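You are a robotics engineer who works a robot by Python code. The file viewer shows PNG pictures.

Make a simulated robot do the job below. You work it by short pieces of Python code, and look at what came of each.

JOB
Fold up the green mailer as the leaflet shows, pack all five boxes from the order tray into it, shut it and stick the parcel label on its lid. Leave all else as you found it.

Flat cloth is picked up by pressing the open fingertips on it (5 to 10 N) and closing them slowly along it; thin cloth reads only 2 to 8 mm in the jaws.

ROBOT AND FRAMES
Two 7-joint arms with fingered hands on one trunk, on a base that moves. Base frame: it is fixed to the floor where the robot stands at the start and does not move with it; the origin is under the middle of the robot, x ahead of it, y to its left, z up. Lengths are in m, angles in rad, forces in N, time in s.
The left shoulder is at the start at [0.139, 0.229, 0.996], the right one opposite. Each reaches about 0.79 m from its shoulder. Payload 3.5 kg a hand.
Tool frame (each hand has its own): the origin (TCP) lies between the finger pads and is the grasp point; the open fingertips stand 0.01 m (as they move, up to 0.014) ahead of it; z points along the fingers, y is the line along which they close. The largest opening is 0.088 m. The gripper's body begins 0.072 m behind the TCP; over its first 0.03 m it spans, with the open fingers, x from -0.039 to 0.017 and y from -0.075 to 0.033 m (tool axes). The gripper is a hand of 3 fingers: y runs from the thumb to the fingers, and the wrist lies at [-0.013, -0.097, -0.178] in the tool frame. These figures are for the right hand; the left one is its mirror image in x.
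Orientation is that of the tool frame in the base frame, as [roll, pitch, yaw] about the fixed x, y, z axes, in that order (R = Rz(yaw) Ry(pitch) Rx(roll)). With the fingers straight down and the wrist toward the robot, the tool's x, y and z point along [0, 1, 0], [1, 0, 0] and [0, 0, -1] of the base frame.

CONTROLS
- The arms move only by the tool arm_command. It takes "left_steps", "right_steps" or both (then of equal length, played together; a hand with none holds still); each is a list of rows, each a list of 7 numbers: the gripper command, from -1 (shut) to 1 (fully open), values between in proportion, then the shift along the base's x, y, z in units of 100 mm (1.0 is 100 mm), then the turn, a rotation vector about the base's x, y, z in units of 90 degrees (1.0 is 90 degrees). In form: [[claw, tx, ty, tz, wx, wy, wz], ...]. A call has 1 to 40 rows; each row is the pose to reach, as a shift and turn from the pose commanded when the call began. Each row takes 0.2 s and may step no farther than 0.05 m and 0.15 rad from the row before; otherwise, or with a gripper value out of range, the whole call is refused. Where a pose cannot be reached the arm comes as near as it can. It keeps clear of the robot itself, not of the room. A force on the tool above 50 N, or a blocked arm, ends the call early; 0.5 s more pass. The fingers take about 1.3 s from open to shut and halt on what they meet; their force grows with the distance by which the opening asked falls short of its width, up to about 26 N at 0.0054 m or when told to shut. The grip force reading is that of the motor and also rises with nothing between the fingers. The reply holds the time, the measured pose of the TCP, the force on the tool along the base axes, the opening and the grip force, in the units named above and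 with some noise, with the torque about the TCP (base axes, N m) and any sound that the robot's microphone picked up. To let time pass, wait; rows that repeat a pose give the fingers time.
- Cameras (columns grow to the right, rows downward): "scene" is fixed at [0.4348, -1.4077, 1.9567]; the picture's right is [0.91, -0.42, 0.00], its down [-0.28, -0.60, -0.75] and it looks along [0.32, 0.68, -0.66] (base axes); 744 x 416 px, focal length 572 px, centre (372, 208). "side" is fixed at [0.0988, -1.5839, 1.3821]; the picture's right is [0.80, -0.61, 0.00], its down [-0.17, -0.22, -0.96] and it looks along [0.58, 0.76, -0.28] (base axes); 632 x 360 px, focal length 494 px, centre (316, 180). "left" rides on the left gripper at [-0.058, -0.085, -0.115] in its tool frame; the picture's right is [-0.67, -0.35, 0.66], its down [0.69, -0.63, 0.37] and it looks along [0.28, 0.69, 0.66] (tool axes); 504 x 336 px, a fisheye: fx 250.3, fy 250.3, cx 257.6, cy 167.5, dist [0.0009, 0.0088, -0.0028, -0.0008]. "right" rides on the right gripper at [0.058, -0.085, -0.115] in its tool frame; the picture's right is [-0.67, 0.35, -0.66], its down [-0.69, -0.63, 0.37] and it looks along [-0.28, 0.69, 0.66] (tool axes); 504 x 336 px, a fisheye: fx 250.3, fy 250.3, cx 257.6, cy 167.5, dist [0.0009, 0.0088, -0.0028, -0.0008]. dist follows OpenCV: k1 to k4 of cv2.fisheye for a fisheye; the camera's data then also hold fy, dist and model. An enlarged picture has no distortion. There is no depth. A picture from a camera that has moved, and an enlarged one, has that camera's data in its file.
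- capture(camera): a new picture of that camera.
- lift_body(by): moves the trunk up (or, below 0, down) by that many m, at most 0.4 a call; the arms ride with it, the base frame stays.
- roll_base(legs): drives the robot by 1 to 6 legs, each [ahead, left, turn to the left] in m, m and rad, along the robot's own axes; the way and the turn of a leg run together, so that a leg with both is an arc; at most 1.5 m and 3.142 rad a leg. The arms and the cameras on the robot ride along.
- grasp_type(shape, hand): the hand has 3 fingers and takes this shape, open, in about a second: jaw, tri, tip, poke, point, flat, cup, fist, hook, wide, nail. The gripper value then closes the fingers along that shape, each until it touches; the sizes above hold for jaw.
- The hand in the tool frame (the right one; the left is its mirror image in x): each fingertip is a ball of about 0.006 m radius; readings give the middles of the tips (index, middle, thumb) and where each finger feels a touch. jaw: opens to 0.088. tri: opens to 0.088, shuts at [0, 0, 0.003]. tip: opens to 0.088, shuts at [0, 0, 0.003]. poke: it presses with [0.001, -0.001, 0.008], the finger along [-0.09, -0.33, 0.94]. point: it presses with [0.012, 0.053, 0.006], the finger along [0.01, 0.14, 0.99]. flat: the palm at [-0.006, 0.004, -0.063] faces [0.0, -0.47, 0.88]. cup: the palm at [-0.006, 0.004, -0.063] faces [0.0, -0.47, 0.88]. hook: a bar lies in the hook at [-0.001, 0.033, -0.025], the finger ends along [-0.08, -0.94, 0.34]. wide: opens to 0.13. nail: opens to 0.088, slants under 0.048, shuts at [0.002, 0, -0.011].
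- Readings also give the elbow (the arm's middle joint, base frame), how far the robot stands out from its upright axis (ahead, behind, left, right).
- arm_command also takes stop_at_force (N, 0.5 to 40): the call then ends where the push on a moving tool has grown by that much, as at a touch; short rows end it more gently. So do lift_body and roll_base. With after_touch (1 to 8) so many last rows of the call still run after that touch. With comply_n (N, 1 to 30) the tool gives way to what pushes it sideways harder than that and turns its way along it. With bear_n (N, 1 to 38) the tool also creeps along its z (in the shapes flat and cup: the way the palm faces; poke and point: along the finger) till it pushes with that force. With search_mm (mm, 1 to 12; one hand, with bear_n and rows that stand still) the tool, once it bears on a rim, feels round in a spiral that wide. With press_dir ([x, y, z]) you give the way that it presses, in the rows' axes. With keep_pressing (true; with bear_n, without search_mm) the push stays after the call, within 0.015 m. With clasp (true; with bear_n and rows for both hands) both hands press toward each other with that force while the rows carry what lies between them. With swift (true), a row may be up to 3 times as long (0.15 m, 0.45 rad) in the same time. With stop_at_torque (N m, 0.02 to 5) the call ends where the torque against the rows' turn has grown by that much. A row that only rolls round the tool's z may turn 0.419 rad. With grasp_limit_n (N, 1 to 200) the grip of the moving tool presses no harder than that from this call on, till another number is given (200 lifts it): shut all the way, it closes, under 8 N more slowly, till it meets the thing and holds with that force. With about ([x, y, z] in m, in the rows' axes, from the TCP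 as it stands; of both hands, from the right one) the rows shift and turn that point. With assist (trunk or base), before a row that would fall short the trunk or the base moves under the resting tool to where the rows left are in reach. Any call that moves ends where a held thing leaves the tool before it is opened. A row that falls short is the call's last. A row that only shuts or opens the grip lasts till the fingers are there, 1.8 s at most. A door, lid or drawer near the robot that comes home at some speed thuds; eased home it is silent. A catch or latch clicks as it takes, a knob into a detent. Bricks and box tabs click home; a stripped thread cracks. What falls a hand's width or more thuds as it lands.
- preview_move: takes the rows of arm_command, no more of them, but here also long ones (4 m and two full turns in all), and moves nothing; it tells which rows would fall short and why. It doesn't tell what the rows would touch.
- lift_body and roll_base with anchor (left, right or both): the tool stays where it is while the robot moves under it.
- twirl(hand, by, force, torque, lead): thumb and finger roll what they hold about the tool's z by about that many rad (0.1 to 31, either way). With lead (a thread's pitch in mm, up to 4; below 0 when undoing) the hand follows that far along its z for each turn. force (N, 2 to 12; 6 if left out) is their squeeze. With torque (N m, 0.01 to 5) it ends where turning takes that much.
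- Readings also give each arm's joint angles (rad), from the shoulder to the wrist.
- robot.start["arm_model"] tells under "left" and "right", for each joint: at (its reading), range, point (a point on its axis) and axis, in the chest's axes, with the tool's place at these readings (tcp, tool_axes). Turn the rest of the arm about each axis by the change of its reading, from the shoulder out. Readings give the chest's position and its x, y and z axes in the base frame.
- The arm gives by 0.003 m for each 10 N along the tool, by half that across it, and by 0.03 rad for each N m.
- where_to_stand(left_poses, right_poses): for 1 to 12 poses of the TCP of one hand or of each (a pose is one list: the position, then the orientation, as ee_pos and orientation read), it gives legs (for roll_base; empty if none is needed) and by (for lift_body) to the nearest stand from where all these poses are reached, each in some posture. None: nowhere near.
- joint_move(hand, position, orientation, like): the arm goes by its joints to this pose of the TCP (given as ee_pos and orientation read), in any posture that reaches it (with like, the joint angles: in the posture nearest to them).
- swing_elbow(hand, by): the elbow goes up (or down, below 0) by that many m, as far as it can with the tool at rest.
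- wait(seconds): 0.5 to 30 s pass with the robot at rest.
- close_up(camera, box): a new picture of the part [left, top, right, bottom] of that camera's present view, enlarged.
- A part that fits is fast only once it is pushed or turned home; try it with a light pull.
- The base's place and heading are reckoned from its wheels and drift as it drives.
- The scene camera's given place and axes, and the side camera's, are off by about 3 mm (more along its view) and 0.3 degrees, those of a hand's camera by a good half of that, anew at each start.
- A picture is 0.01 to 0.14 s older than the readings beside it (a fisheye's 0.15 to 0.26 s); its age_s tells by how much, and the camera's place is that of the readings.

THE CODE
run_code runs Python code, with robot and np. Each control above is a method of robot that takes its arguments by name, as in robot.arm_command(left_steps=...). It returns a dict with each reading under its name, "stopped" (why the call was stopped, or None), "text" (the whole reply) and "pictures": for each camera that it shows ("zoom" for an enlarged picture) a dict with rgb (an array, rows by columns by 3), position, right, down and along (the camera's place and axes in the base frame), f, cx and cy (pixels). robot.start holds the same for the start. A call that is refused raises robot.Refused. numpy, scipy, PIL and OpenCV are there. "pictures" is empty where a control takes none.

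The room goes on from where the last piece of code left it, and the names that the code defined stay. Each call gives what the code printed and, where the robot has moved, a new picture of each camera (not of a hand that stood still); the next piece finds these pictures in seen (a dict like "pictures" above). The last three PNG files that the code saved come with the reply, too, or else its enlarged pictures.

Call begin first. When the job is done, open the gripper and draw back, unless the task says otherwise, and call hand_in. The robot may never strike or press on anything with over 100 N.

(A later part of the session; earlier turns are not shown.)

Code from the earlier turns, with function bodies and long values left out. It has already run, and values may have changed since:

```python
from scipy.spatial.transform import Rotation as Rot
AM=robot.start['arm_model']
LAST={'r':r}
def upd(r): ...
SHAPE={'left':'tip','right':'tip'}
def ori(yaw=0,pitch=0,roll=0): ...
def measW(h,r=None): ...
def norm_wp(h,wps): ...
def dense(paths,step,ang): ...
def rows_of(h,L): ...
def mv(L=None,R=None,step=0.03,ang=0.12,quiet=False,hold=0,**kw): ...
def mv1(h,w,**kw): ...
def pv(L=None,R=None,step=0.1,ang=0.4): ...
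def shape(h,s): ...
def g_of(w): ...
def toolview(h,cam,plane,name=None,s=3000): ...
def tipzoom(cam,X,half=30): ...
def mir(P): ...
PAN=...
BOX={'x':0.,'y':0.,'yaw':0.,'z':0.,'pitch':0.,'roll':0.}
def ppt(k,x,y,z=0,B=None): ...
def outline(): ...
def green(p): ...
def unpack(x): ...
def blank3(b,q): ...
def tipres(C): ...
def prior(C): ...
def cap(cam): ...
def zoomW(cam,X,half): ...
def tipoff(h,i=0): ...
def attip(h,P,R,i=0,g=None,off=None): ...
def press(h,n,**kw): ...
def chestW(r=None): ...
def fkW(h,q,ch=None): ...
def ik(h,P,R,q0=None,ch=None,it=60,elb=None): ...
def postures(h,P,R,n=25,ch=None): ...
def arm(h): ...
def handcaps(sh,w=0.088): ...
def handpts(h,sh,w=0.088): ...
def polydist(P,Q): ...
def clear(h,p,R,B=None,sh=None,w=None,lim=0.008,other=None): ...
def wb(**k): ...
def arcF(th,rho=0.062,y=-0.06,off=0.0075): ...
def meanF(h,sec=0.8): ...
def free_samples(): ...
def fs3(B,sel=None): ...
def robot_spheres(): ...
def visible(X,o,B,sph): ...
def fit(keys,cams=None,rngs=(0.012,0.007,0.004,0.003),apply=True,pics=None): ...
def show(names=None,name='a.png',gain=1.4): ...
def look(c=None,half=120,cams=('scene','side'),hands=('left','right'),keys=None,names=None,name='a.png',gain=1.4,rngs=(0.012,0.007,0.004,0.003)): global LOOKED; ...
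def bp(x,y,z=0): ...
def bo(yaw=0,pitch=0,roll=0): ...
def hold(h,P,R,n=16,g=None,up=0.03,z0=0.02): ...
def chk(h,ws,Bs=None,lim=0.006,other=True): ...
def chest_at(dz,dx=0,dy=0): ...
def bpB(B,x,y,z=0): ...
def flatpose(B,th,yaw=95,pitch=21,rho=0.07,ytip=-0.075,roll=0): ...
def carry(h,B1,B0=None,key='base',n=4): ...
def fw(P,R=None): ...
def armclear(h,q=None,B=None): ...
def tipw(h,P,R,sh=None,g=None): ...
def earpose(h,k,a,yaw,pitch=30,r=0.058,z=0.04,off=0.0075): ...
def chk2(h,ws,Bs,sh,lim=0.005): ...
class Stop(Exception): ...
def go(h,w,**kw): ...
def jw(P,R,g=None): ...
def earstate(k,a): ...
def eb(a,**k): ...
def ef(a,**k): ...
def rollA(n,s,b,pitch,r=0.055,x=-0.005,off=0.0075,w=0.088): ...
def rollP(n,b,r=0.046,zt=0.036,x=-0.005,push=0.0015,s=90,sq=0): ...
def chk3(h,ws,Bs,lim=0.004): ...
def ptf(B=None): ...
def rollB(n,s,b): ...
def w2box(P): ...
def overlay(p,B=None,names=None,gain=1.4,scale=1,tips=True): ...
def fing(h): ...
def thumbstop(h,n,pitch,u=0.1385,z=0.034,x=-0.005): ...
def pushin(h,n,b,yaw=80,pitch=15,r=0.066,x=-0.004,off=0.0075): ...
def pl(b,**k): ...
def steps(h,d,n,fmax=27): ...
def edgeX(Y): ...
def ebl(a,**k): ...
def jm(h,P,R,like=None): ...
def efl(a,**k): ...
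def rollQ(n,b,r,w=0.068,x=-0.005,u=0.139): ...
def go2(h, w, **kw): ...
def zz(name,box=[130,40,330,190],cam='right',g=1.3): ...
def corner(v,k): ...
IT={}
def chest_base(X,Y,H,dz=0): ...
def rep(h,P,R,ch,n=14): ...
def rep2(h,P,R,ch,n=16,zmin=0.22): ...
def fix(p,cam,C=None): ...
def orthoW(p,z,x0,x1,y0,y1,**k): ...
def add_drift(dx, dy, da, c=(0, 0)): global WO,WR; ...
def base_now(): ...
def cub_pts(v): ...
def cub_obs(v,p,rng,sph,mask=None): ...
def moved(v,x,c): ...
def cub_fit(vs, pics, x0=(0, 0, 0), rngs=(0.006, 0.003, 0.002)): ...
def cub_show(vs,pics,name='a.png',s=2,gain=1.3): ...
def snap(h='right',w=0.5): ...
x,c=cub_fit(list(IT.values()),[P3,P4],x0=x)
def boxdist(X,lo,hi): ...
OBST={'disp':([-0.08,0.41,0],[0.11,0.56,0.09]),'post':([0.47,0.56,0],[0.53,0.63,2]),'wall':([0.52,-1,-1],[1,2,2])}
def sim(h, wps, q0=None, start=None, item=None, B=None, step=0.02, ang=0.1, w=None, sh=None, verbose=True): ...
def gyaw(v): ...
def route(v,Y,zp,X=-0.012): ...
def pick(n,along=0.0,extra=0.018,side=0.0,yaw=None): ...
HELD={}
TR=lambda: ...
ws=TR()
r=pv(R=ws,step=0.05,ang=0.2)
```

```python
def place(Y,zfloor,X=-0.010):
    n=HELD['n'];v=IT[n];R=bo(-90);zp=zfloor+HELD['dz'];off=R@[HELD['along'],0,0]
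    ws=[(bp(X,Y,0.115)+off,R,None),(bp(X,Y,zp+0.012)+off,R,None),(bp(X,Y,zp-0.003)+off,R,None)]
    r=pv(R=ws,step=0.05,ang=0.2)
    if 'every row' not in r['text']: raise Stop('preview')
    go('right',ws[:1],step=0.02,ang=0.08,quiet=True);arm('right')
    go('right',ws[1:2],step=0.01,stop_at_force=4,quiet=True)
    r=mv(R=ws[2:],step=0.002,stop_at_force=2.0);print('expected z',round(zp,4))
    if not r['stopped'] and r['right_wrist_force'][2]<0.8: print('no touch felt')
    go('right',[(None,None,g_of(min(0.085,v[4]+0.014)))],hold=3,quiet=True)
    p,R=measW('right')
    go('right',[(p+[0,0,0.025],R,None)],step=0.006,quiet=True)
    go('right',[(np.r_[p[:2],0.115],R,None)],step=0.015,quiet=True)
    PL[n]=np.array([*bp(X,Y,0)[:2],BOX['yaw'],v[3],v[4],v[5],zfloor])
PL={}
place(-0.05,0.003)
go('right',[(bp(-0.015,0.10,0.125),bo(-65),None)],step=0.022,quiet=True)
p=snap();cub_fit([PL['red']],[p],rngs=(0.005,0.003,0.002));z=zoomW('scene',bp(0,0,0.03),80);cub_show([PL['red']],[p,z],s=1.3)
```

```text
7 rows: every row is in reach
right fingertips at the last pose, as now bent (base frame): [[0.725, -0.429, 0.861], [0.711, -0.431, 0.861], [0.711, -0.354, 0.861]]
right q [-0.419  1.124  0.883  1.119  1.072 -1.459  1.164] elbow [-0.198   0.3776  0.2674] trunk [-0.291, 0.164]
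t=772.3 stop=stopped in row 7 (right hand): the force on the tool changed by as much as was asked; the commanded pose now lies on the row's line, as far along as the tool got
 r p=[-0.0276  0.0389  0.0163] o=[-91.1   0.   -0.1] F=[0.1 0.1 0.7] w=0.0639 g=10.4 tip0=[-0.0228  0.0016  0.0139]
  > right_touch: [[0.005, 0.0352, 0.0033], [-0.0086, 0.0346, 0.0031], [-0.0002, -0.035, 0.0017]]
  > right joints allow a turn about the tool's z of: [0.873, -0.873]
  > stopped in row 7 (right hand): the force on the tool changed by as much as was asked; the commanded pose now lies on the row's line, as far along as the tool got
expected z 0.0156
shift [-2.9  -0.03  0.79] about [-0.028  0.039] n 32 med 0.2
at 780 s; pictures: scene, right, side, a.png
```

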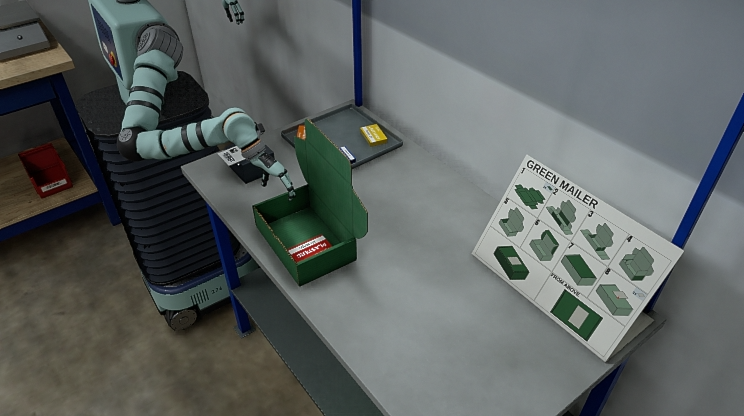

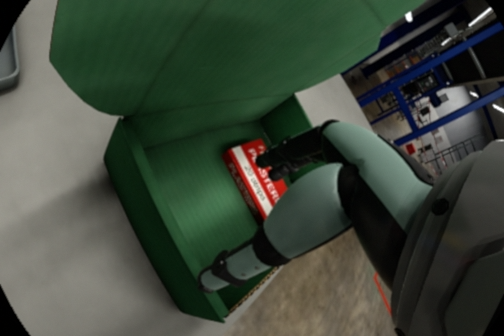

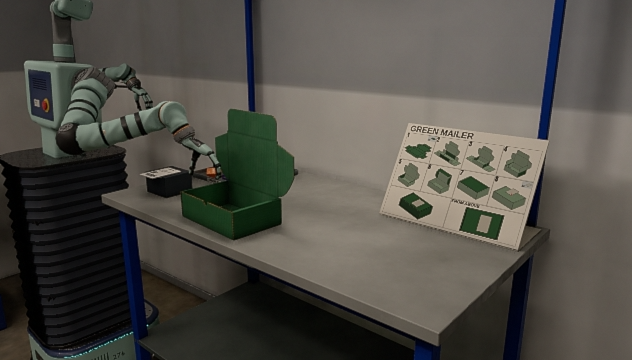

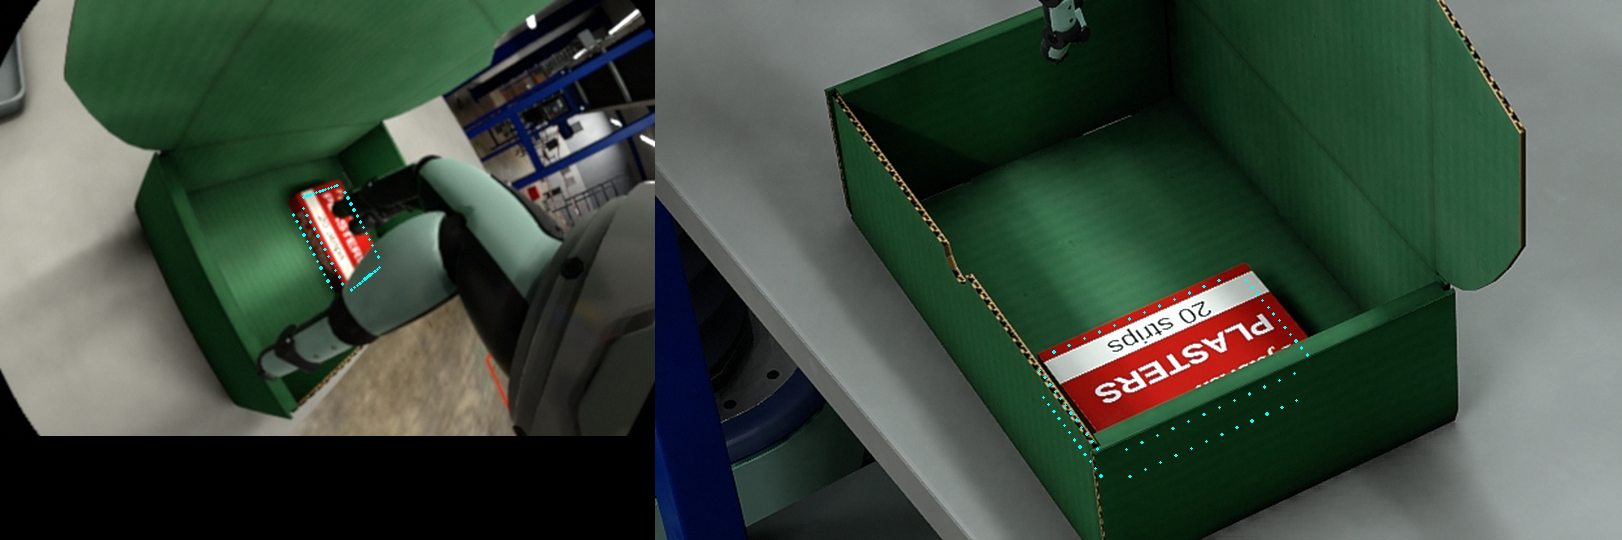

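```python
def back():
    ws=TR()[::-1][1:];r=pv(R=ws,step=0.05,ang=0.2)
    if 'every row' not in r['text']: raise Stop('preview')
    go('right',ws,step=0.028,ang=0.1,quiet=True);arm('right')
back()
v=IT['yellow'];ws=[([0.42,0.385,0.085],ori(-12),None)]
r=pv(R=ws)
if 'every row' in r['text']:
    go('right',ws,step=0.025,quiet=True);arm('right')
    p=snap();cub_fit([v],[p],rngs=(0.004,0.002,0.0015))
    z=zoomW('right',[0.43,0.40,0.02],80)
    orthoW(z,0.022,0.36,0.50,0.31,0.47,s=6000,grid=0.01,name='a.png',gain=1.5)
    z=zoomW('scene',[0.43,0.40,0.02],62)
    orthoW(z,0.022,0.36,0.50,0.31,0.47,s=6000,grid=0.01,name='b.png',gain=1.5)
```

```text
11 rows: every row is in reach
right fingertips at the last pose, as now bent (base frame): [[0.957, 0.027, 0.973], [0.955, 0.013, 0.973], [0.862, 0.035, 0.973]]
right q [-0.225  1.141  0.349  2.157  1.316 -1.517  1.066] elbow [-0.1523  0.3746  0.2463] trunk [-0.289, 0.166]
3 rows: every row is in reach
right fingertips at the last pose, as now bent (base frame): [[1.161, 0.011, 0.932], [1.16, -0.003, 0.932], [1.066, 0.013, 0.933]]
right q [ 0.595  0.953 -0.127  1.21   1.201 -1.314  0.541] elbow [0.0411 0.4293 0.2306] trunk [-0.289, 0.166]
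shift [ 2.02 -1.68 -0.27] about [0.416 0.397] n 36 med 0.15
at 787 s; pictures: scene, right, side, a.png, b.png
```

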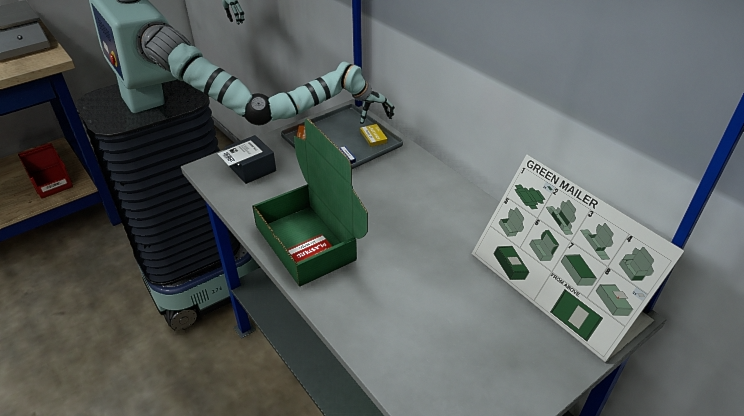

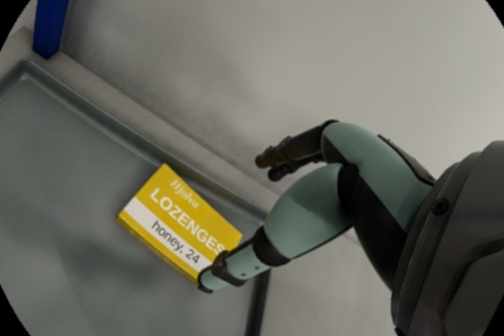

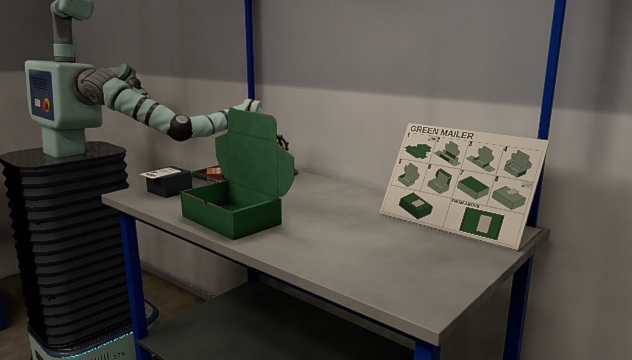

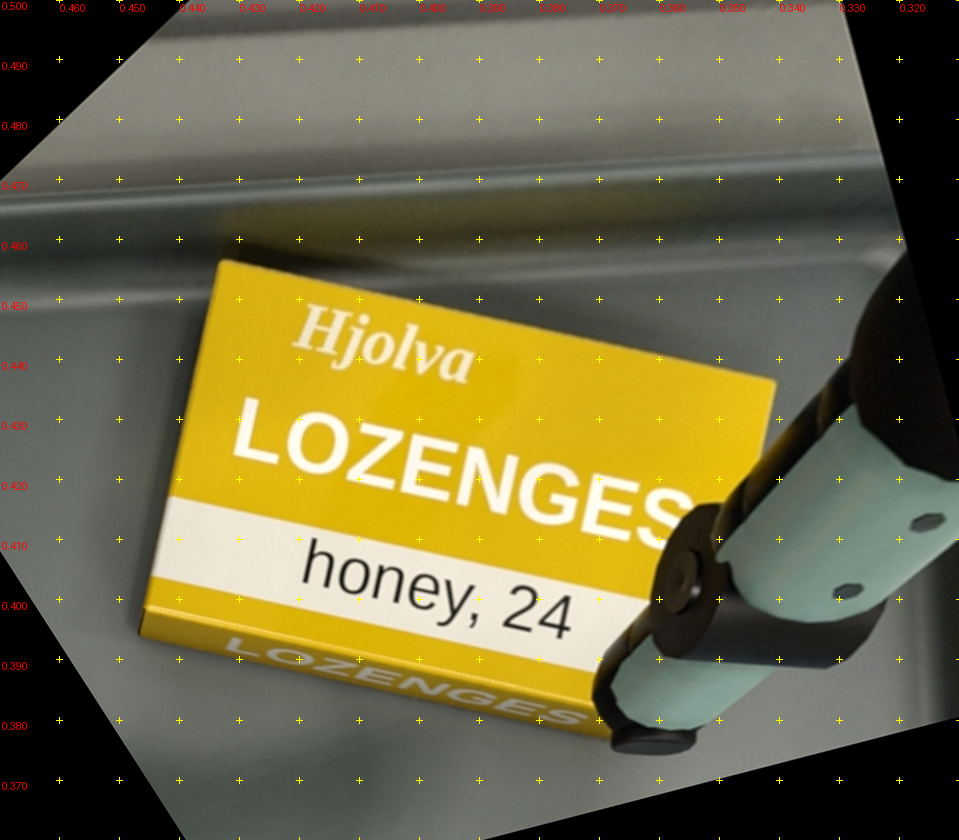

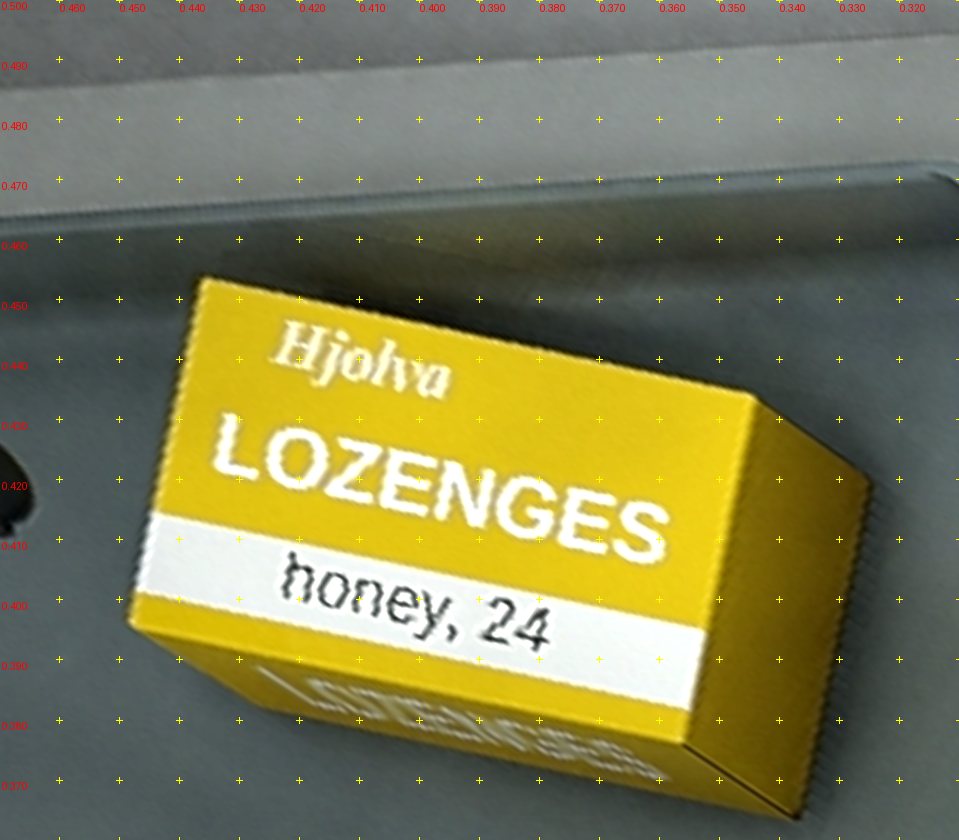

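```python
IT['yellow']=moved(v,np.array([1.6,-1.7,-0.2]),v[:2])
pick('yellow',along=-0.006,extra=0.011,side=-0.0015)
```

```text
2 rows: every row is in reach
right fingertips at the last pose, as now bent (base frame): [[1.154, 0.013, 0.865], [1.153, -0.001, 0.865], [1.059, 0.016, 0.866]]
right q [ 0.562  0.963 -0.12   1.265  1.199 -1.33   0.588] elbow [0.0315 0.4262 0.2255] trunk [-0.289, 0.166]
shift [ 0.58  1.65 -0.26] about [0.417 0.395] n 45 med 0.31
t=790.6 stop=None
 r p=[0.4173 0.3921 0.0177] o=[-12.2  -0.1  -0.1] F=[-0.3 -0.4  0. ] w=0.0702 g=0.0 tip0=[0.4586 0.3875 0.0146]
  > right joints allow a turn about the tool's z of: [1.571, -0.873]
t=792.1 stop=None
 r p=[0.4172 0.3919 0.0177] o=[-12.2  -0.1  -0.1] F=[-0.2  0.4 -0.7] w=0.0547 g=10.5 tip0=[0.45   0.3901 0.0145]
  > left_mean force: [0.31, 0.03, -0.13]
  > right_mean force: [-0.02, 0.04, -0.03]
  > right_touch: [[0.0052, 0.0288, 0.0035], [-0.0094, 0.029, 0.0025], [0.0, -0.0306, 0.0029]]
  > right joints allow a turn about the tool's z of: [1.571, -0.873]
t=795.2 stop=None
 r p=[0.4165 0.3926 0.0962] o=[-12.4   0.3   0.2] F=[-0.1 -0.3  0.2] w=0.0558 g=10.2 tip0=[0.4493 0.3907 0.0933]
  > left_mean force: [0.18, -0.23, 0.19]
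  > right_mean force: [-0.31, -0.11, -0.73]
  > right_touch: [[0.0055, 0.0291, 0.0029], [-0.0078, 0.0284, 0.0027], [0.0009, -0.0312, 0.0024]]
  > right joints allow a turn about the tool's z of: [1.745, -1.047]
at 795 s; pictures: scene, right, side
```

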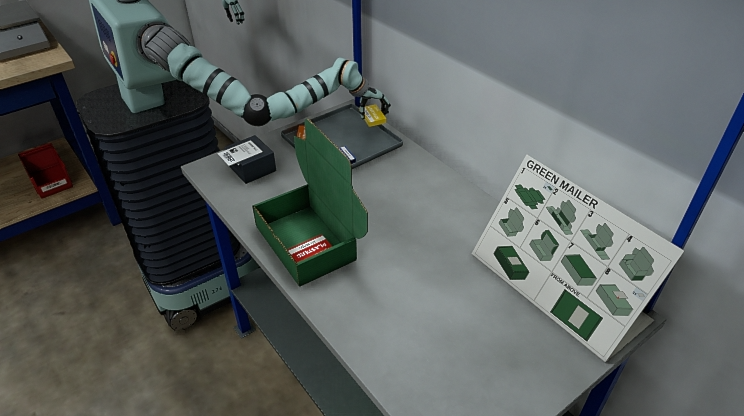

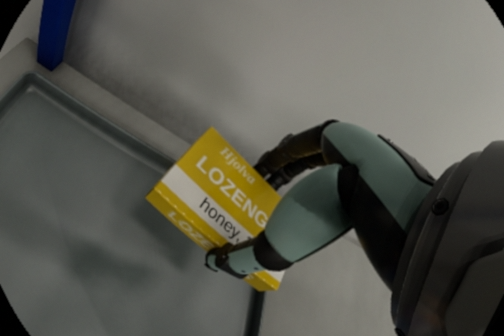

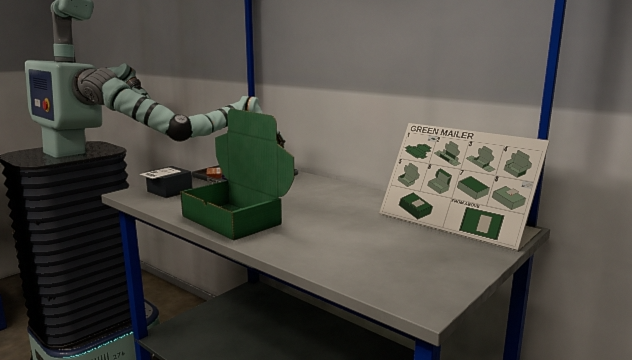

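```python
ws=TR()+[(bp(-0.016,0.05,0.115),bo(-90),None),(bp(-0.016,0.05,0.016),bo(-90),None)]
sim('right',ws,item=(0.093,0.058),w=0.072)
def over():
    ws=TR();r=pv(R=ws,step=0.05,ang=0.2)
    if 'every row' not in r['text']: raise Stop('preview')
    go('right',ws,step=0.022,ang=0.1,quiet=True);arm('right')
over()
place(0.05,0.003)
go('right',[(bp(-0.015,0.13,0.125),bo(-58),None)],step=0.022,quiet=True)
p=snap();cub_fit([PL['yellow']],[p],rngs=(0.005,0.003,0.002));z=zoomW('scene',bp(0,0,0.03),80);cub_show(list(PL.values()),[p,z],s=1.3)
```

```text
0 mg 0.38 err 0.0000 e [-0.15  0.37  0.25] [-0.2  1.2  0.3  2.1  1.3 -1.5  1.1] {}
1 mg 0.30 err 0.0000 e [-0.31  0.43  0.25] [-0.8  0.8  0.9  2.2  1.7 -1.4  0.3] {}
2 mg 0.21 err 0.0000 e [-0.36  0.49  0.26] [-0.9  0.6  1.   2.2  1.7 -1.4  0.2] {}
3 mg 0.22 err 0.0000 e [-0.33  0.45  0.26] [-0.8  0.8  1.   2.   1.3 -1.4  1. ] {}
4 mg 0.33 err 0.0000 e [-0.27  0.41  0.26] [-0.7  1.   0.9  1.7  1.2 -1.7  1.6] {'hand:lfL': 20}
5 mg 0.49 err 0.0000 e [-0.26  0.42  0.22] [-0.6  0.9  0.7  1.5  0.9 -1.4  1.5] {'arm:sL': 22, 'arm:tL': 21, 'arm:iL': 21, 'hand:lfL': 19, 'hand:tL': 24, 'hand:iL': 24, 'item:front': 19}
15 rows: every row is in reach
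right fingertips at the last pose, as now bent (base frame): [[0.713, -0.235, 0.973], [0.703, -0.244, 0.974], [0.669, -0.185, 0.974]]
right q [-0.757  0.726  1.058  1.99   1.312 -1.555  0.969] elbow [-0.3178  0.4512  0.2327] trunk [-0.289, 0.166]
6 rows: every row is in reach
right fingertips at the last pose, as now bent (base frame): [[0.706, -0.324, 0.859], [0.692, -0.326, 0.86], [0.693, -0.257, 0.86]]
right q [-0.597  0.892  0.956  1.696  1.115 -1.756  1.513] elbow [-0.2626  0.4127  0.2336] trunk [-0.289, 0.166]
t=809.7 stop=stopped in row 7 (right hand): the force on the tool changed by as much as was asked; the commanded pose now lies on the row's line, as far along as the tool got
 r p=[-0.0337  0.1382  0.0168] o=[-91.   -0.1   0.2] F=[0.1 0.2 0.1] w=0.0558 g=10.1 tip0=[-0.0295  0.1061  0.0129]
  > right_touch: [[0.0047, 0.0286, 0.0041], [-0.0092, 0.0289, 0.0032], [-0.0002, -0.0308, 0.0027]]
  > right joints allow a turn about the tool's z of: [1.745, -1.92]
  > stopped in row 7 (right hand): the force on the tool changed by as much as was asked; the commanded pose now lies on the row's line, as far along as the tool got
expected z 0.0158
shift [-1.79 -0.19 -0.12] about [-0.026  0.139] n 31 med 0.19
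at 816 s; pictures: scene, right, side, a.png
```

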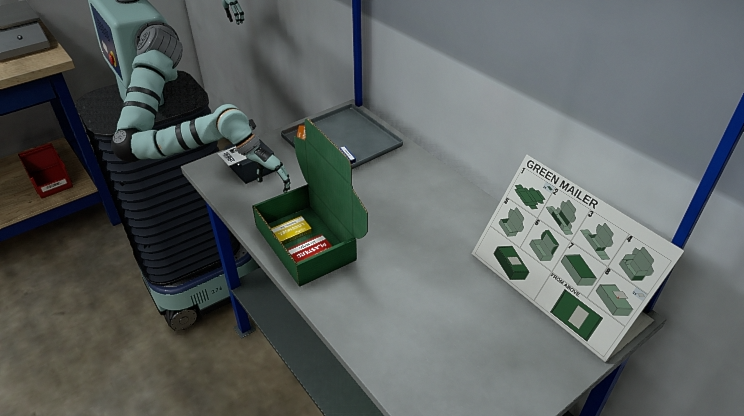

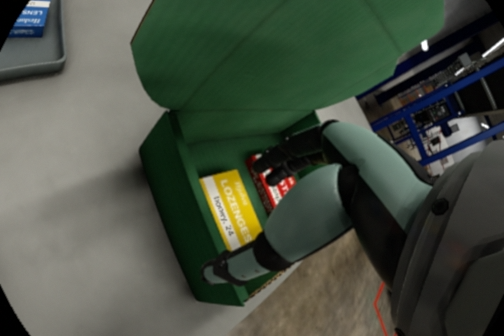

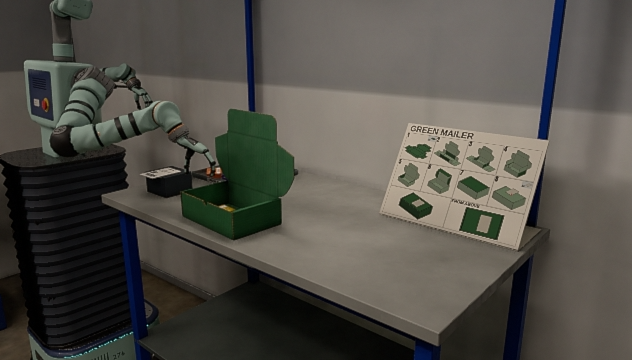

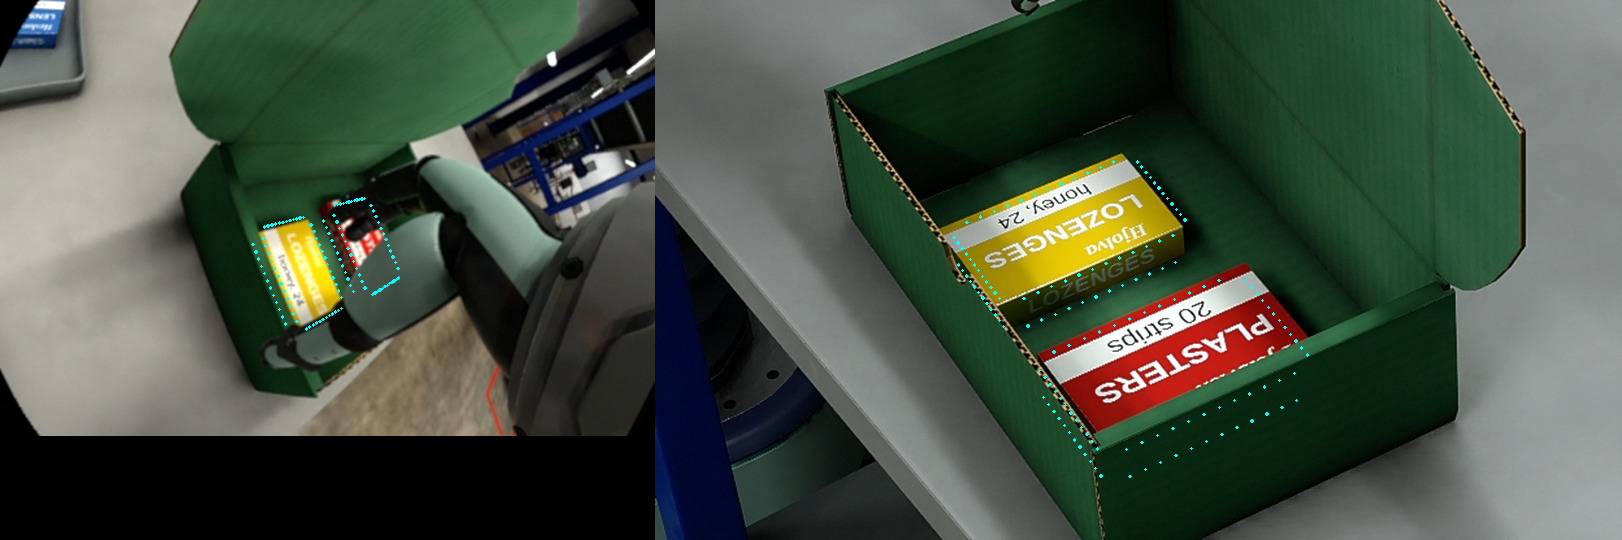

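```python
back()
v=IT['orange'];sim('right',route(v,-0.05,0.03)[:5],item=(0.083,0.054),w=0.07)
pick('orange',extra=0.016)
```

```text
10 rows: every row is in reach
right fingertips at the last pose, as now bent (base frame): [[0.951, 0.028, 0.973], [0.949, 0.014, 0.972], [0.866, 0.034, 0.973]]
right q [-0.204  1.115  0.34   2.145  1.326 -1.55   1.049] elbow [-0.1517  0.3805  0.2413] trunk [-0.29, 0.164]
0 mg 0.23 err 0.0000 e [-0.08  0.41  0.19] [ 0.1  1.  -0.1  2.3  1.1 -2.   1.9] {}
1 mg 0.26 err 0.0000 e [-0.1   0.42  0.17] [ 0.   0.9 -0.3  2.2  0.8 -1.8  1.8] {'arm:disp': 17}
2 mg 0.23 err 0.0000 e [-0.08  0.41  0.19] [ 0.1  1.  -0.1  2.3  1.1 -2.   1.9] {'arm:disp': 20}
3 mg 0.23 err 0.0000 e [-0.18  0.37  0.26] [-0.3  1.2  0.4  2.1  1.4 -1.4  0.9] {}
4 mg 0.33 err 0.0000 e [-0.31  0.43  0.26] [-0.8  0.9  0.9  2.2  1.7 -1.3  0.2] {'item:disp': 25}
3 rows: every row is in reach
right fingertips at the last pose, as now bent (base frame): [[0.946, 0.108, 0.866], [0.939, 0.095, 0.864], [0.868, 0.142, 0.865]]
right q [ 0.086  0.983 -0.134  2.299  1.096 -2.042  1.885] elbow [-0.0849  0.4041  0.192 ] trunk [-0.29, 0.164]
shift [-0.25 -0.56  1.34] about [0.229 0.524] n 32 med 0.21
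t=825.2 stop=None
 r p=[0.2279 0.5233 0.019 ] o=[-34.7   0.   -0.1] F=[ 0.2 -0.7 -0.2] w=0.0711 g=0.1 tip0=[0.2639 0.5036 0.0141]
  > right joints allow a turn about the tool's z of: [1.92, -5.411]
t=827.1 stop=None
 r p=[0.2281 0.5232 0.0191] o=[-34.7   0.    0.1] F=[ 0.7  0.2 -0.3] w=0.0499 g=10.1 tip0=[0.2552 0.511  0.0162]
  > left_mean force: [-0.29, 0.05, 0.0]
  > right_mean force: [0.0, -0.04, -0.03]
  > right_touch: [[0.0054, 0.0256, 0.0031], [-0.0087, 0.0265, 0.0024], [-0.0004, -0.0292, 0.003]]
  > right joints allow a turn about the tool's z of: [1.92, -5.411]
t=830.3 stop=None
 r p=[0.2283 0.5239 0.0998] o=[-34.7   0.    0.2] F=[ 0.   0.1 -0.7] w=0.0499 g=10.3 tip0=[0.2553 0.5117 0.0969]
  > left_mean force: [-0.01, -0.14, 0.17]
  > right_mean force: [-0.09, -0.03, -0.14]
  > right_touch: [[0.0052, 0.0265, 0.0028], [-0.0095, 0.0241, 0.0029], [0.0, -0.0289, 0.003]]
  > right joints allow a turn about the tool's z of: [0.349, -5.585]
at 830 s; pictures: scene, right, side
```

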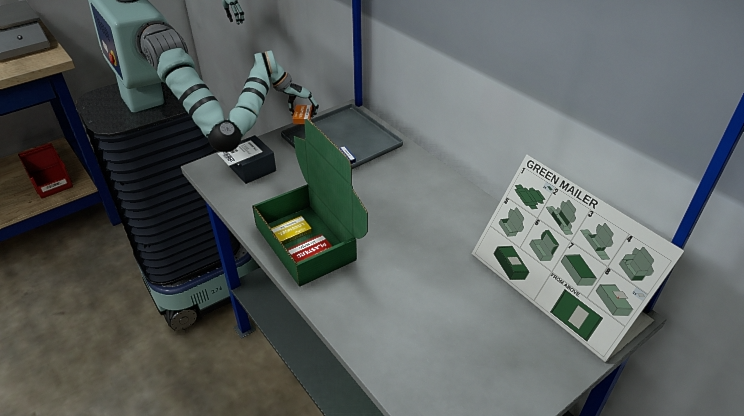

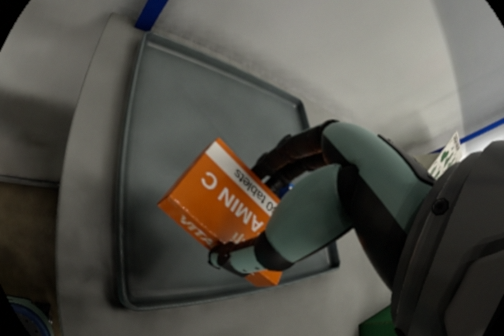

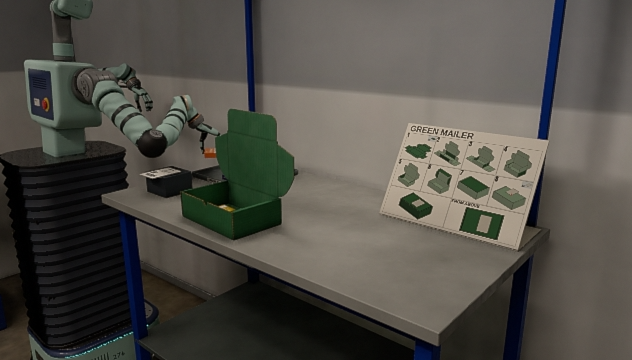

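```python
r=upd(robot.swing_elbow(hand='right',by=0.05));arm('right')
over()
place(-0.05,0.003+0.0169,X=-0.008)
go('right',[(bp(-0.015,0.13,0.125),bo(-58),None)],step=0.022,quiet=True)
p=snap();z=zoomW('scene',bp(0,0,0.03),80);cub_show([PL['orange']],[p,z],s=1.3)
```

```text
right q [ 0.14   1.166 -0.206  2.323  1.194 -1.983  2.   ] elbow [-0.0735  0.3798  0.2429] trunk [-0.29, 0.164]
12 rows: every row is in reach
right fingertips at the last pose, as now bent (base frame): [[0.712, -0.233, 0.972], [0.701, -0.241, 0.972], [0.67, -0.187, 0.972]]
right q [-0.766  0.728  1.044  1.997  1.302 -1.546  0.99 ] elbow [-0.3191  0.4551  0.2322] trunk [-0.29, 0.164]
7 rows: every row is in reach
right fingertips at the last pose, as now bent (base frame): [[0.724, -0.422, 0.879], [0.71, -0.424, 0.879], [0.712, -0.361, 0.879]]
right q [-0.394  1.108  0.89   1.108  1.037 -1.456  1.143] elbow [-0.1928  0.3767  0.2634] trunk [-0.29, 0.164]
t=844.7 stop=stopped in row 8 (right hand): the force on the tool changed by as much as was asked; the commanded pose now lies on the row's line, as far along as the tool got
 r p=[-0.0242  0.0382  0.0364] o=[-91.    0.    0.1] F=[0.8 0.4 0.7] w=0.0488 g=10.1 tip0=[-0.0186  0.009   0.034 ]
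  > right_touch: [[0.0046, 0.0248, 0.0027], [-0.009, 0.0245, 0.0043], [0.0001, -0.0289, 0.0034]]
  > right joints allow a turn about the tool's z of: [0.873, -0.873]
  > stopped in row 8 (right hand): the force on the tool changed by as much as was asked; the commanded pose now lies on the row's line, as far along as the tool got
expected z 0.0346
at 853 s; pictures: scene, right, side, a.png
```

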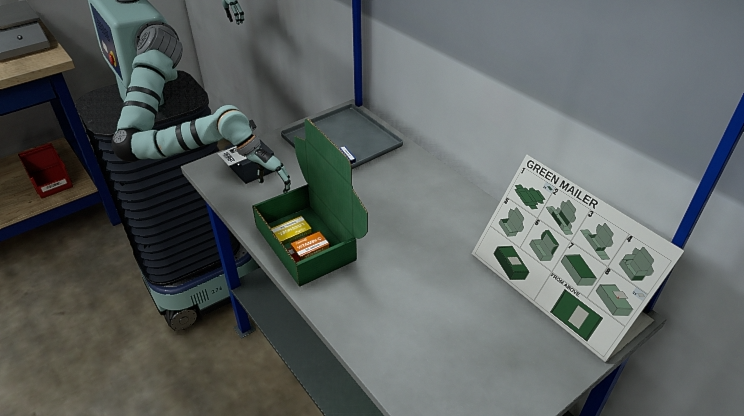

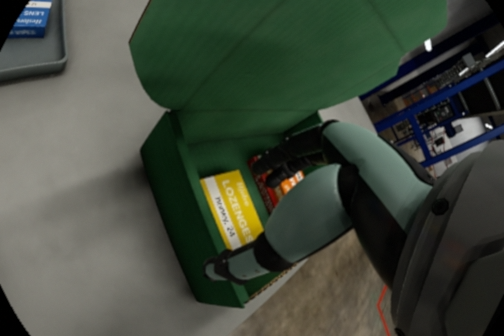

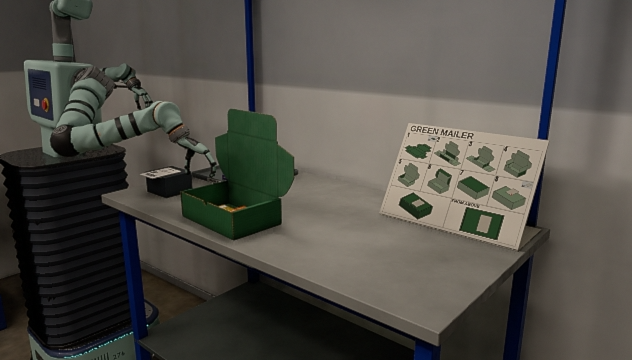

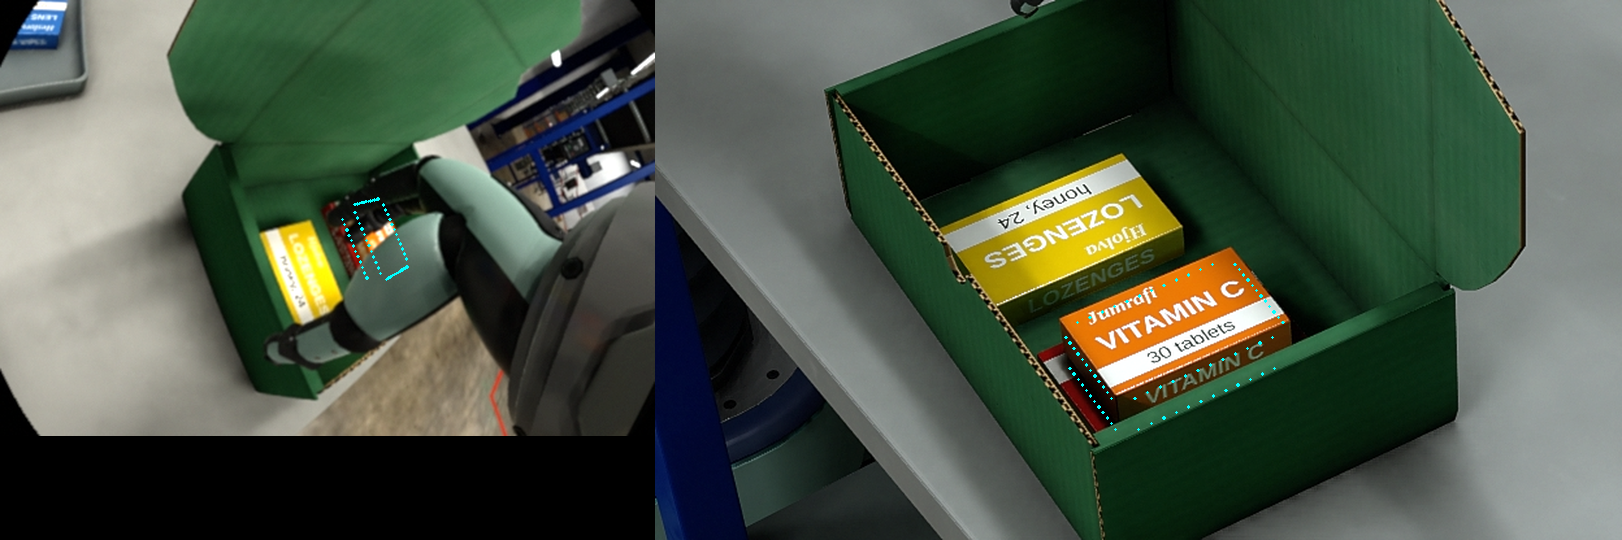

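```python
back()
v=IT['blue'];sim('right',route(v,0.05,0.03)[:5],item=(0.074,0.052),w=0.07)
pick('blue',extra=0.016)
```

```text
10 rows: every row is in reach
right fingertips at the last pose, as now bent (base frame): [[0.949, 0.028, 0.973], [0.947, 0.013, 0.974], [0.868, 0.034, 0.973]]
right q [-0.211  1.114  0.349  2.152  1.321 -1.546  1.056] elbow [-0.1501  0.3764  0.2406] trunk [-0.291, 0.164]
0 mg 0.45 err 0.0000 e [-0.11  0.39  0.22] [-0.   1.1  0.3  1.6  1.4 -1.3  0.4] {}
1 mg 0.89 err 0.0000 e [-0.11  0.41  0.19] [ 0.   0.9  0.2  1.5  1.3 -1.2  0.2] {}
2 mg 0.87 err 0.0000 e [-0.11  0.39  0.22] [-0.   1.1  0.3  1.6  1.4 -1.3  0.4] {}
3 mg 0.38 err 0.0000 e [-0.18  0.38  0.24] [-0.3  1.1  0.4  2.1  1.4 -1.5  0.9] {}
4 mg 0.33 err 0.0000 e [-0.31  0.43  0.24] [-0.7  0.8  0.9  2.2  1.7 -1.4  0.2] {'item:disp': 25}
3 rows: every row is in reach
right fingertips at the last pose, as now bent (base frame): [[1.01, -0.039, 0.864], [1.011, -0.054, 0.865], [0.929, -0.048, 0.864]]
right q [-0.017  1.065  0.279  1.66   1.433 -1.318  0.393] elbow [-0.1107  0.3841  0.2219] trunk [-0.291, 0.164]
shift [ -7.6  -54.41  -0.21] about [0.269 0.349] n 21 med 0.31
t=861.5 stop=None
 r p=[0.2683 0.3498 0.0174] o=[-4.6  0.1  0.2] F=[-0.   0.5  0.6] w=0.0689 g=0.0 tip0=[0.3086 0.3524 0.0139]
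  > right joints allow a turn about the tool's z of: [2.793, -1.745]
t=863.2 stop=None
 r p=[0.2682 0.3497 0.0175] o=[-4.6  0.1  0.2] F=[-0.8  0.3  0.4] w=0.0500 g=9.8 tip0=[0.2985 0.3521 0.0137]
  > left_mean force: [-0.02, -0.14, 0.09]
  > right_mean force: [-0.26, 0.05, 0.18]
  > right_touch: [[0.0054, 0.027, 0.003], [-0.009, 0.0267, 0.0026], [0.0006, -0.0283, 0.0026]]
  > right joints allow a turn about the tool's z of: [2.793, -1.745]
t=866.3 stop=None
 r p=[0.2668 0.3495 0.0964] o=[-4.7 -0.   0.2] F=[-0.3 -0.4  0. ] w=0.0498 g=9.9 tip0=[0.2971 0.3518 0.0925]
  > left_mean force: [-0.29, 0.22, -0.29]
  > right_mean force: [0.18, 0.28, -0.42]
  > right_touch: [[0.0054, 0.0254, 0.0031], [-0.0087, 0.0261, 0.0036], [-0.0003, -0.0283, 0.0035]]
  > right joints allow a turn about the tool's z of: [1.571, -2.443]
at 866 s; pictures: scene, right, side
```

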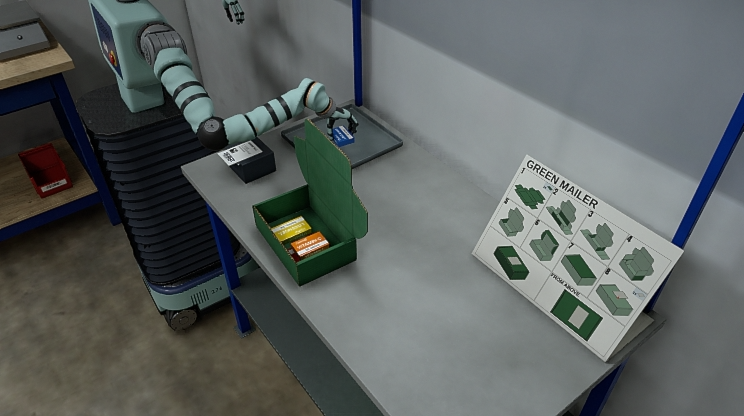

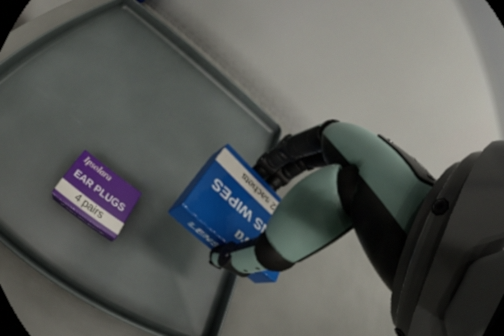

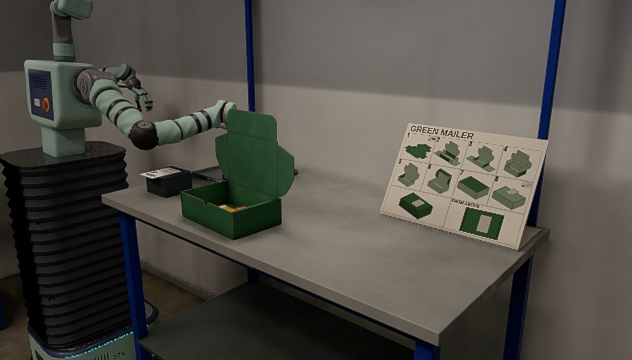

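```python
over()
place(0.05,0.003+0.018,X=-0.012)
go('right',[(bp(-0.015,0.13,0.125),bo(-58),None)],step=0.022,quiet=True)
z=zoomW('scene',bp(0,0,0.03),80);cub_show([PL['blue']],[z],s=1.3)
back()
pick('purple',extra=0.016)
```

```text
12 rows: every row is in reach
right fingertips at the last pose, as now bent (base frame): [[0.712, -0.234, 0.974], [0.701, -0.242, 0.974], [0.67, -0.188, 0.974]]
right q [-0.794  0.744  1.031  1.998  1.293 -1.513  0.997] elbow [-0.3231  0.4516  0.242 ] trunk [-0.291, 0.164]
6 rows: every row is in reach
right fingertips at the last pose, as now bent (base frame): [[0.709, -0.323, 0.879], [0.694, -0.325, 0.88], [0.696, -0.262, 0.881]]
right q [-0.614  0.92   0.93   1.676  1.122 -1.716  1.515] elbow [-0.2621  0.4095  0.2446] trunk [-0.291, 0.164]
t=879.1 stop=stopped in row 8 (right hand): the force on the tool changed by as much as was asked; the commanded pose now lies on the row's line, as far along as the tool got
 r p=[-0.0291  0.1377  0.0359] o=[-91.    0.1  -0. ] F=[-0.3 -0.3  0.1] w=0.0488 g=9.6 tip0=[-0.0245  0.1076  0.0316]
  > right_touch: [[0.005, 0.0255, 0.005], [-0.01, 0.026, 0.0027], [0.0001, -0.028, 0.0022]]
  > right joints allow a turn about the tool's z of: [1.745, -1.92]
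  > stopped in row 8 (right hand): the force on the tool changed by as much as was asked; the commanded pose now lies on the row's line, as far along as the tool got
expected z 0.035
10 rows: every row is in reach
right fingertips at the last pose, as now bent (base frame): [[0.949, 0.028, 0.971], [0.947, 0.013, 0.971], [0.87, 0.033, 0.973]]
right q [-0.218  1.131  0.328  2.135  1.302 -1.496  1.044] elbow [-0.1528  0.3745  0.2463] trunk [-0.293, 0.162]
2 rows: every row is in reach
right fingertips at the last pose, as now bent (base frame): [[0.971, 0.046, 0.865], [0.974, 0.032, 0.865], [0.894, 0.026, 0.867]]
right q [-0.131  1.091  0.227  1.948  1.412 -1.302  0.513] elbow [-0.1352  0.3852  0.2295] trunk [-0.293, 0.162]
shift [-0.12  6.58 -0.16] about [0.245 0.433] n 32 med 0.09
t=893.6 stop=None
 r p=[0.2455 0.4329 0.0165] o=[3.7 0.1 0.1] F=[ 0.   0.1 -0.5] w=0.0614 g=0.0 tip0=[0.2804 0.4402 0.013 ]
  > right joints allow a turn about the tool's z of: [3.142, -4.363]
t=895.2 stop=None
 r p=[0.2454 0.4328 0.0166] o=[3.7 0.1 0.1] F=[0.  0.2 0.1] w=0.0392 g=10.2 tip0=[0.2699 0.4394 0.0139]
  > left_mean force: [-0.12, -0.07, 0.07]
  > right_mean force: [0.14, 0.19, 0.04]
  > right_touch: [[0.0045, 0.0211, 0.0039], [-0.0087, 0.0216, 0.0029], [-0.0001, -0.0224, 0.0026]]
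  > right joints allow a turn about the tool's z of: [3.142, -4.363]
t=898.2 stop=None
 r p=[0.2453 0.4335 0.0973] o=[ 3.7 -0.1 -0.2] F=[ 0.9 -0.8 -0.3] w=0.0381 g=9.9 tip0=[0.2705 0.4409 0.0928]
  > left_mean force: [-0.63, 0.15, -0.17]
  > right_mean force: [-0.38, 0.24, -0.3]
  > right_touch: [[0.006, 0.0211, 0.0031], [-0.0093, 0.0208, 0.0041], [-0.0002, -0.0239, 0.0025]]
  > right joints allow a turn about the tool's z of: [1.396, -4.538]
at 898 s; pictures: scene, right, side, a.png
```

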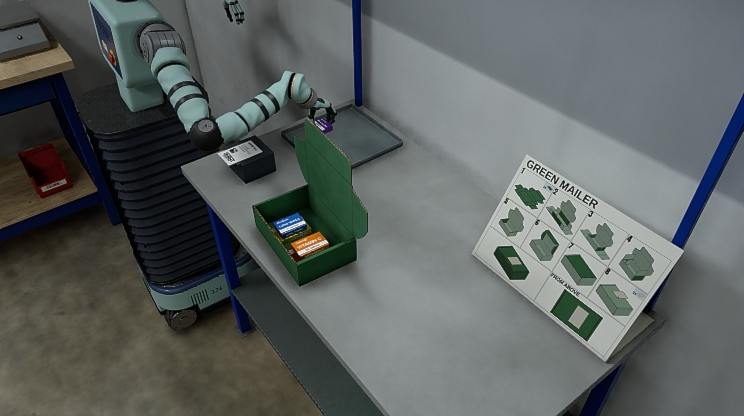

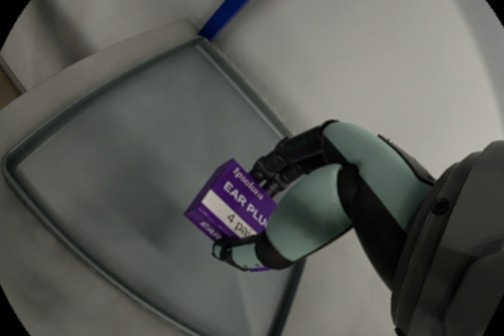

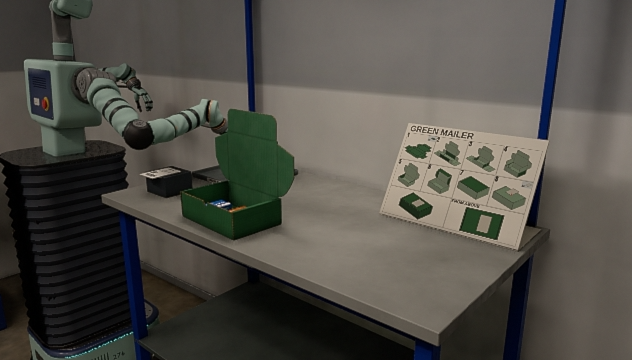

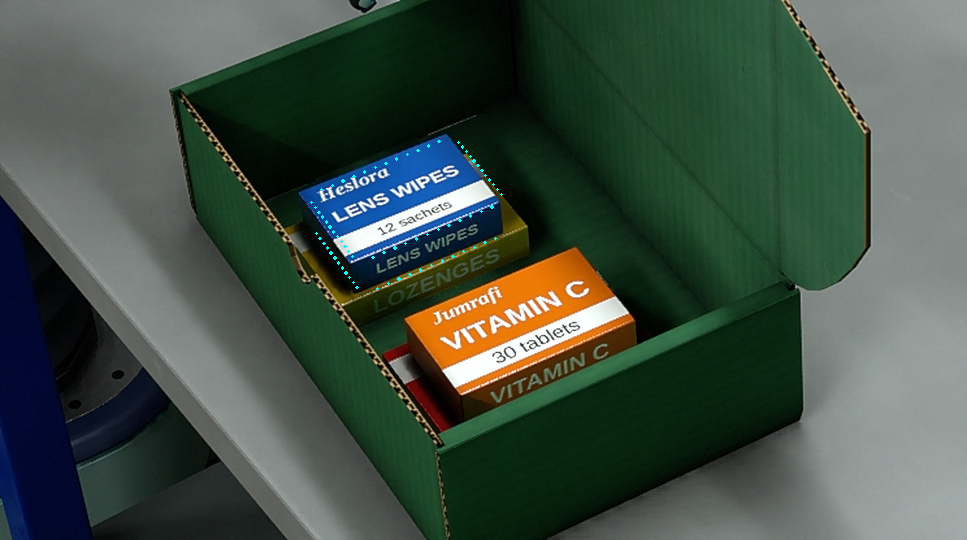

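```python
over()
place(0.05,0.003+0.018+0.020,X=-0.012)
go('right',[(bp(-0.015,0.13,0.125),bo(-58),None)],step=0.022,quiet=True)
p=snap();z=zoomW('scene',bp(0,0,0.03),80);cub_show([PL['purple']],[p,z],s=1.3)
```

```text
12 rows: every row is in reach
right fingertips at the last pose, as now bent (base frame): [[0.709, -0.231, 0.972], [0.698, -0.24, 0.972], [0.672, -0.193, 0.973]]
right q [-0.784  0.73   1.038  1.988  1.299 -1.508  0.967] elbow [-0.3222  0.4568  0.2409] trunk [-0.293, 0.162]
5 rows: every row is in reach
right fingertips at the last pose, as now bent (base frame): [[0.711, -0.316, 0.895], [0.697, -0.319, 0.896], [0.7, -0.265, 0.896]]
right q [-0.585  0.901  0.93   1.676  1.101 -1.737  1.508] elbow [-0.2596  0.4127  0.2392] trunk [-0.293, 0.162]
t=909.9 stop=stopped in row 9 (right hand): the force on the tool changed by as much as was asked; the commanded pose now lies on the row's line, as far along as the tool got
 r p=[-0.0276  0.1386  0.0534] o=[-91.3   0.   -0.1] F=[-0.7  0.2 -0.4] w=0.0382 g=10.0 tip0=[-0.0219  0.1147  0.0497]
  > right_touch: [[0.0058, 0.0211, 0.0031], [-0.0086, 0.0208, 0.0032], [0.0001, -0.0231, 0.0031]]
  > right joints allow a turn about the tool's z of: [1.745, -2.094]
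  > stopped in row 9 (right hand): the force on the tool changed by as much as was asked; the commanded pose now lies on the row's line, as far along as the tool got
expected z 0.0534
at 916 s; pictures: scene, right, side, a.png
```

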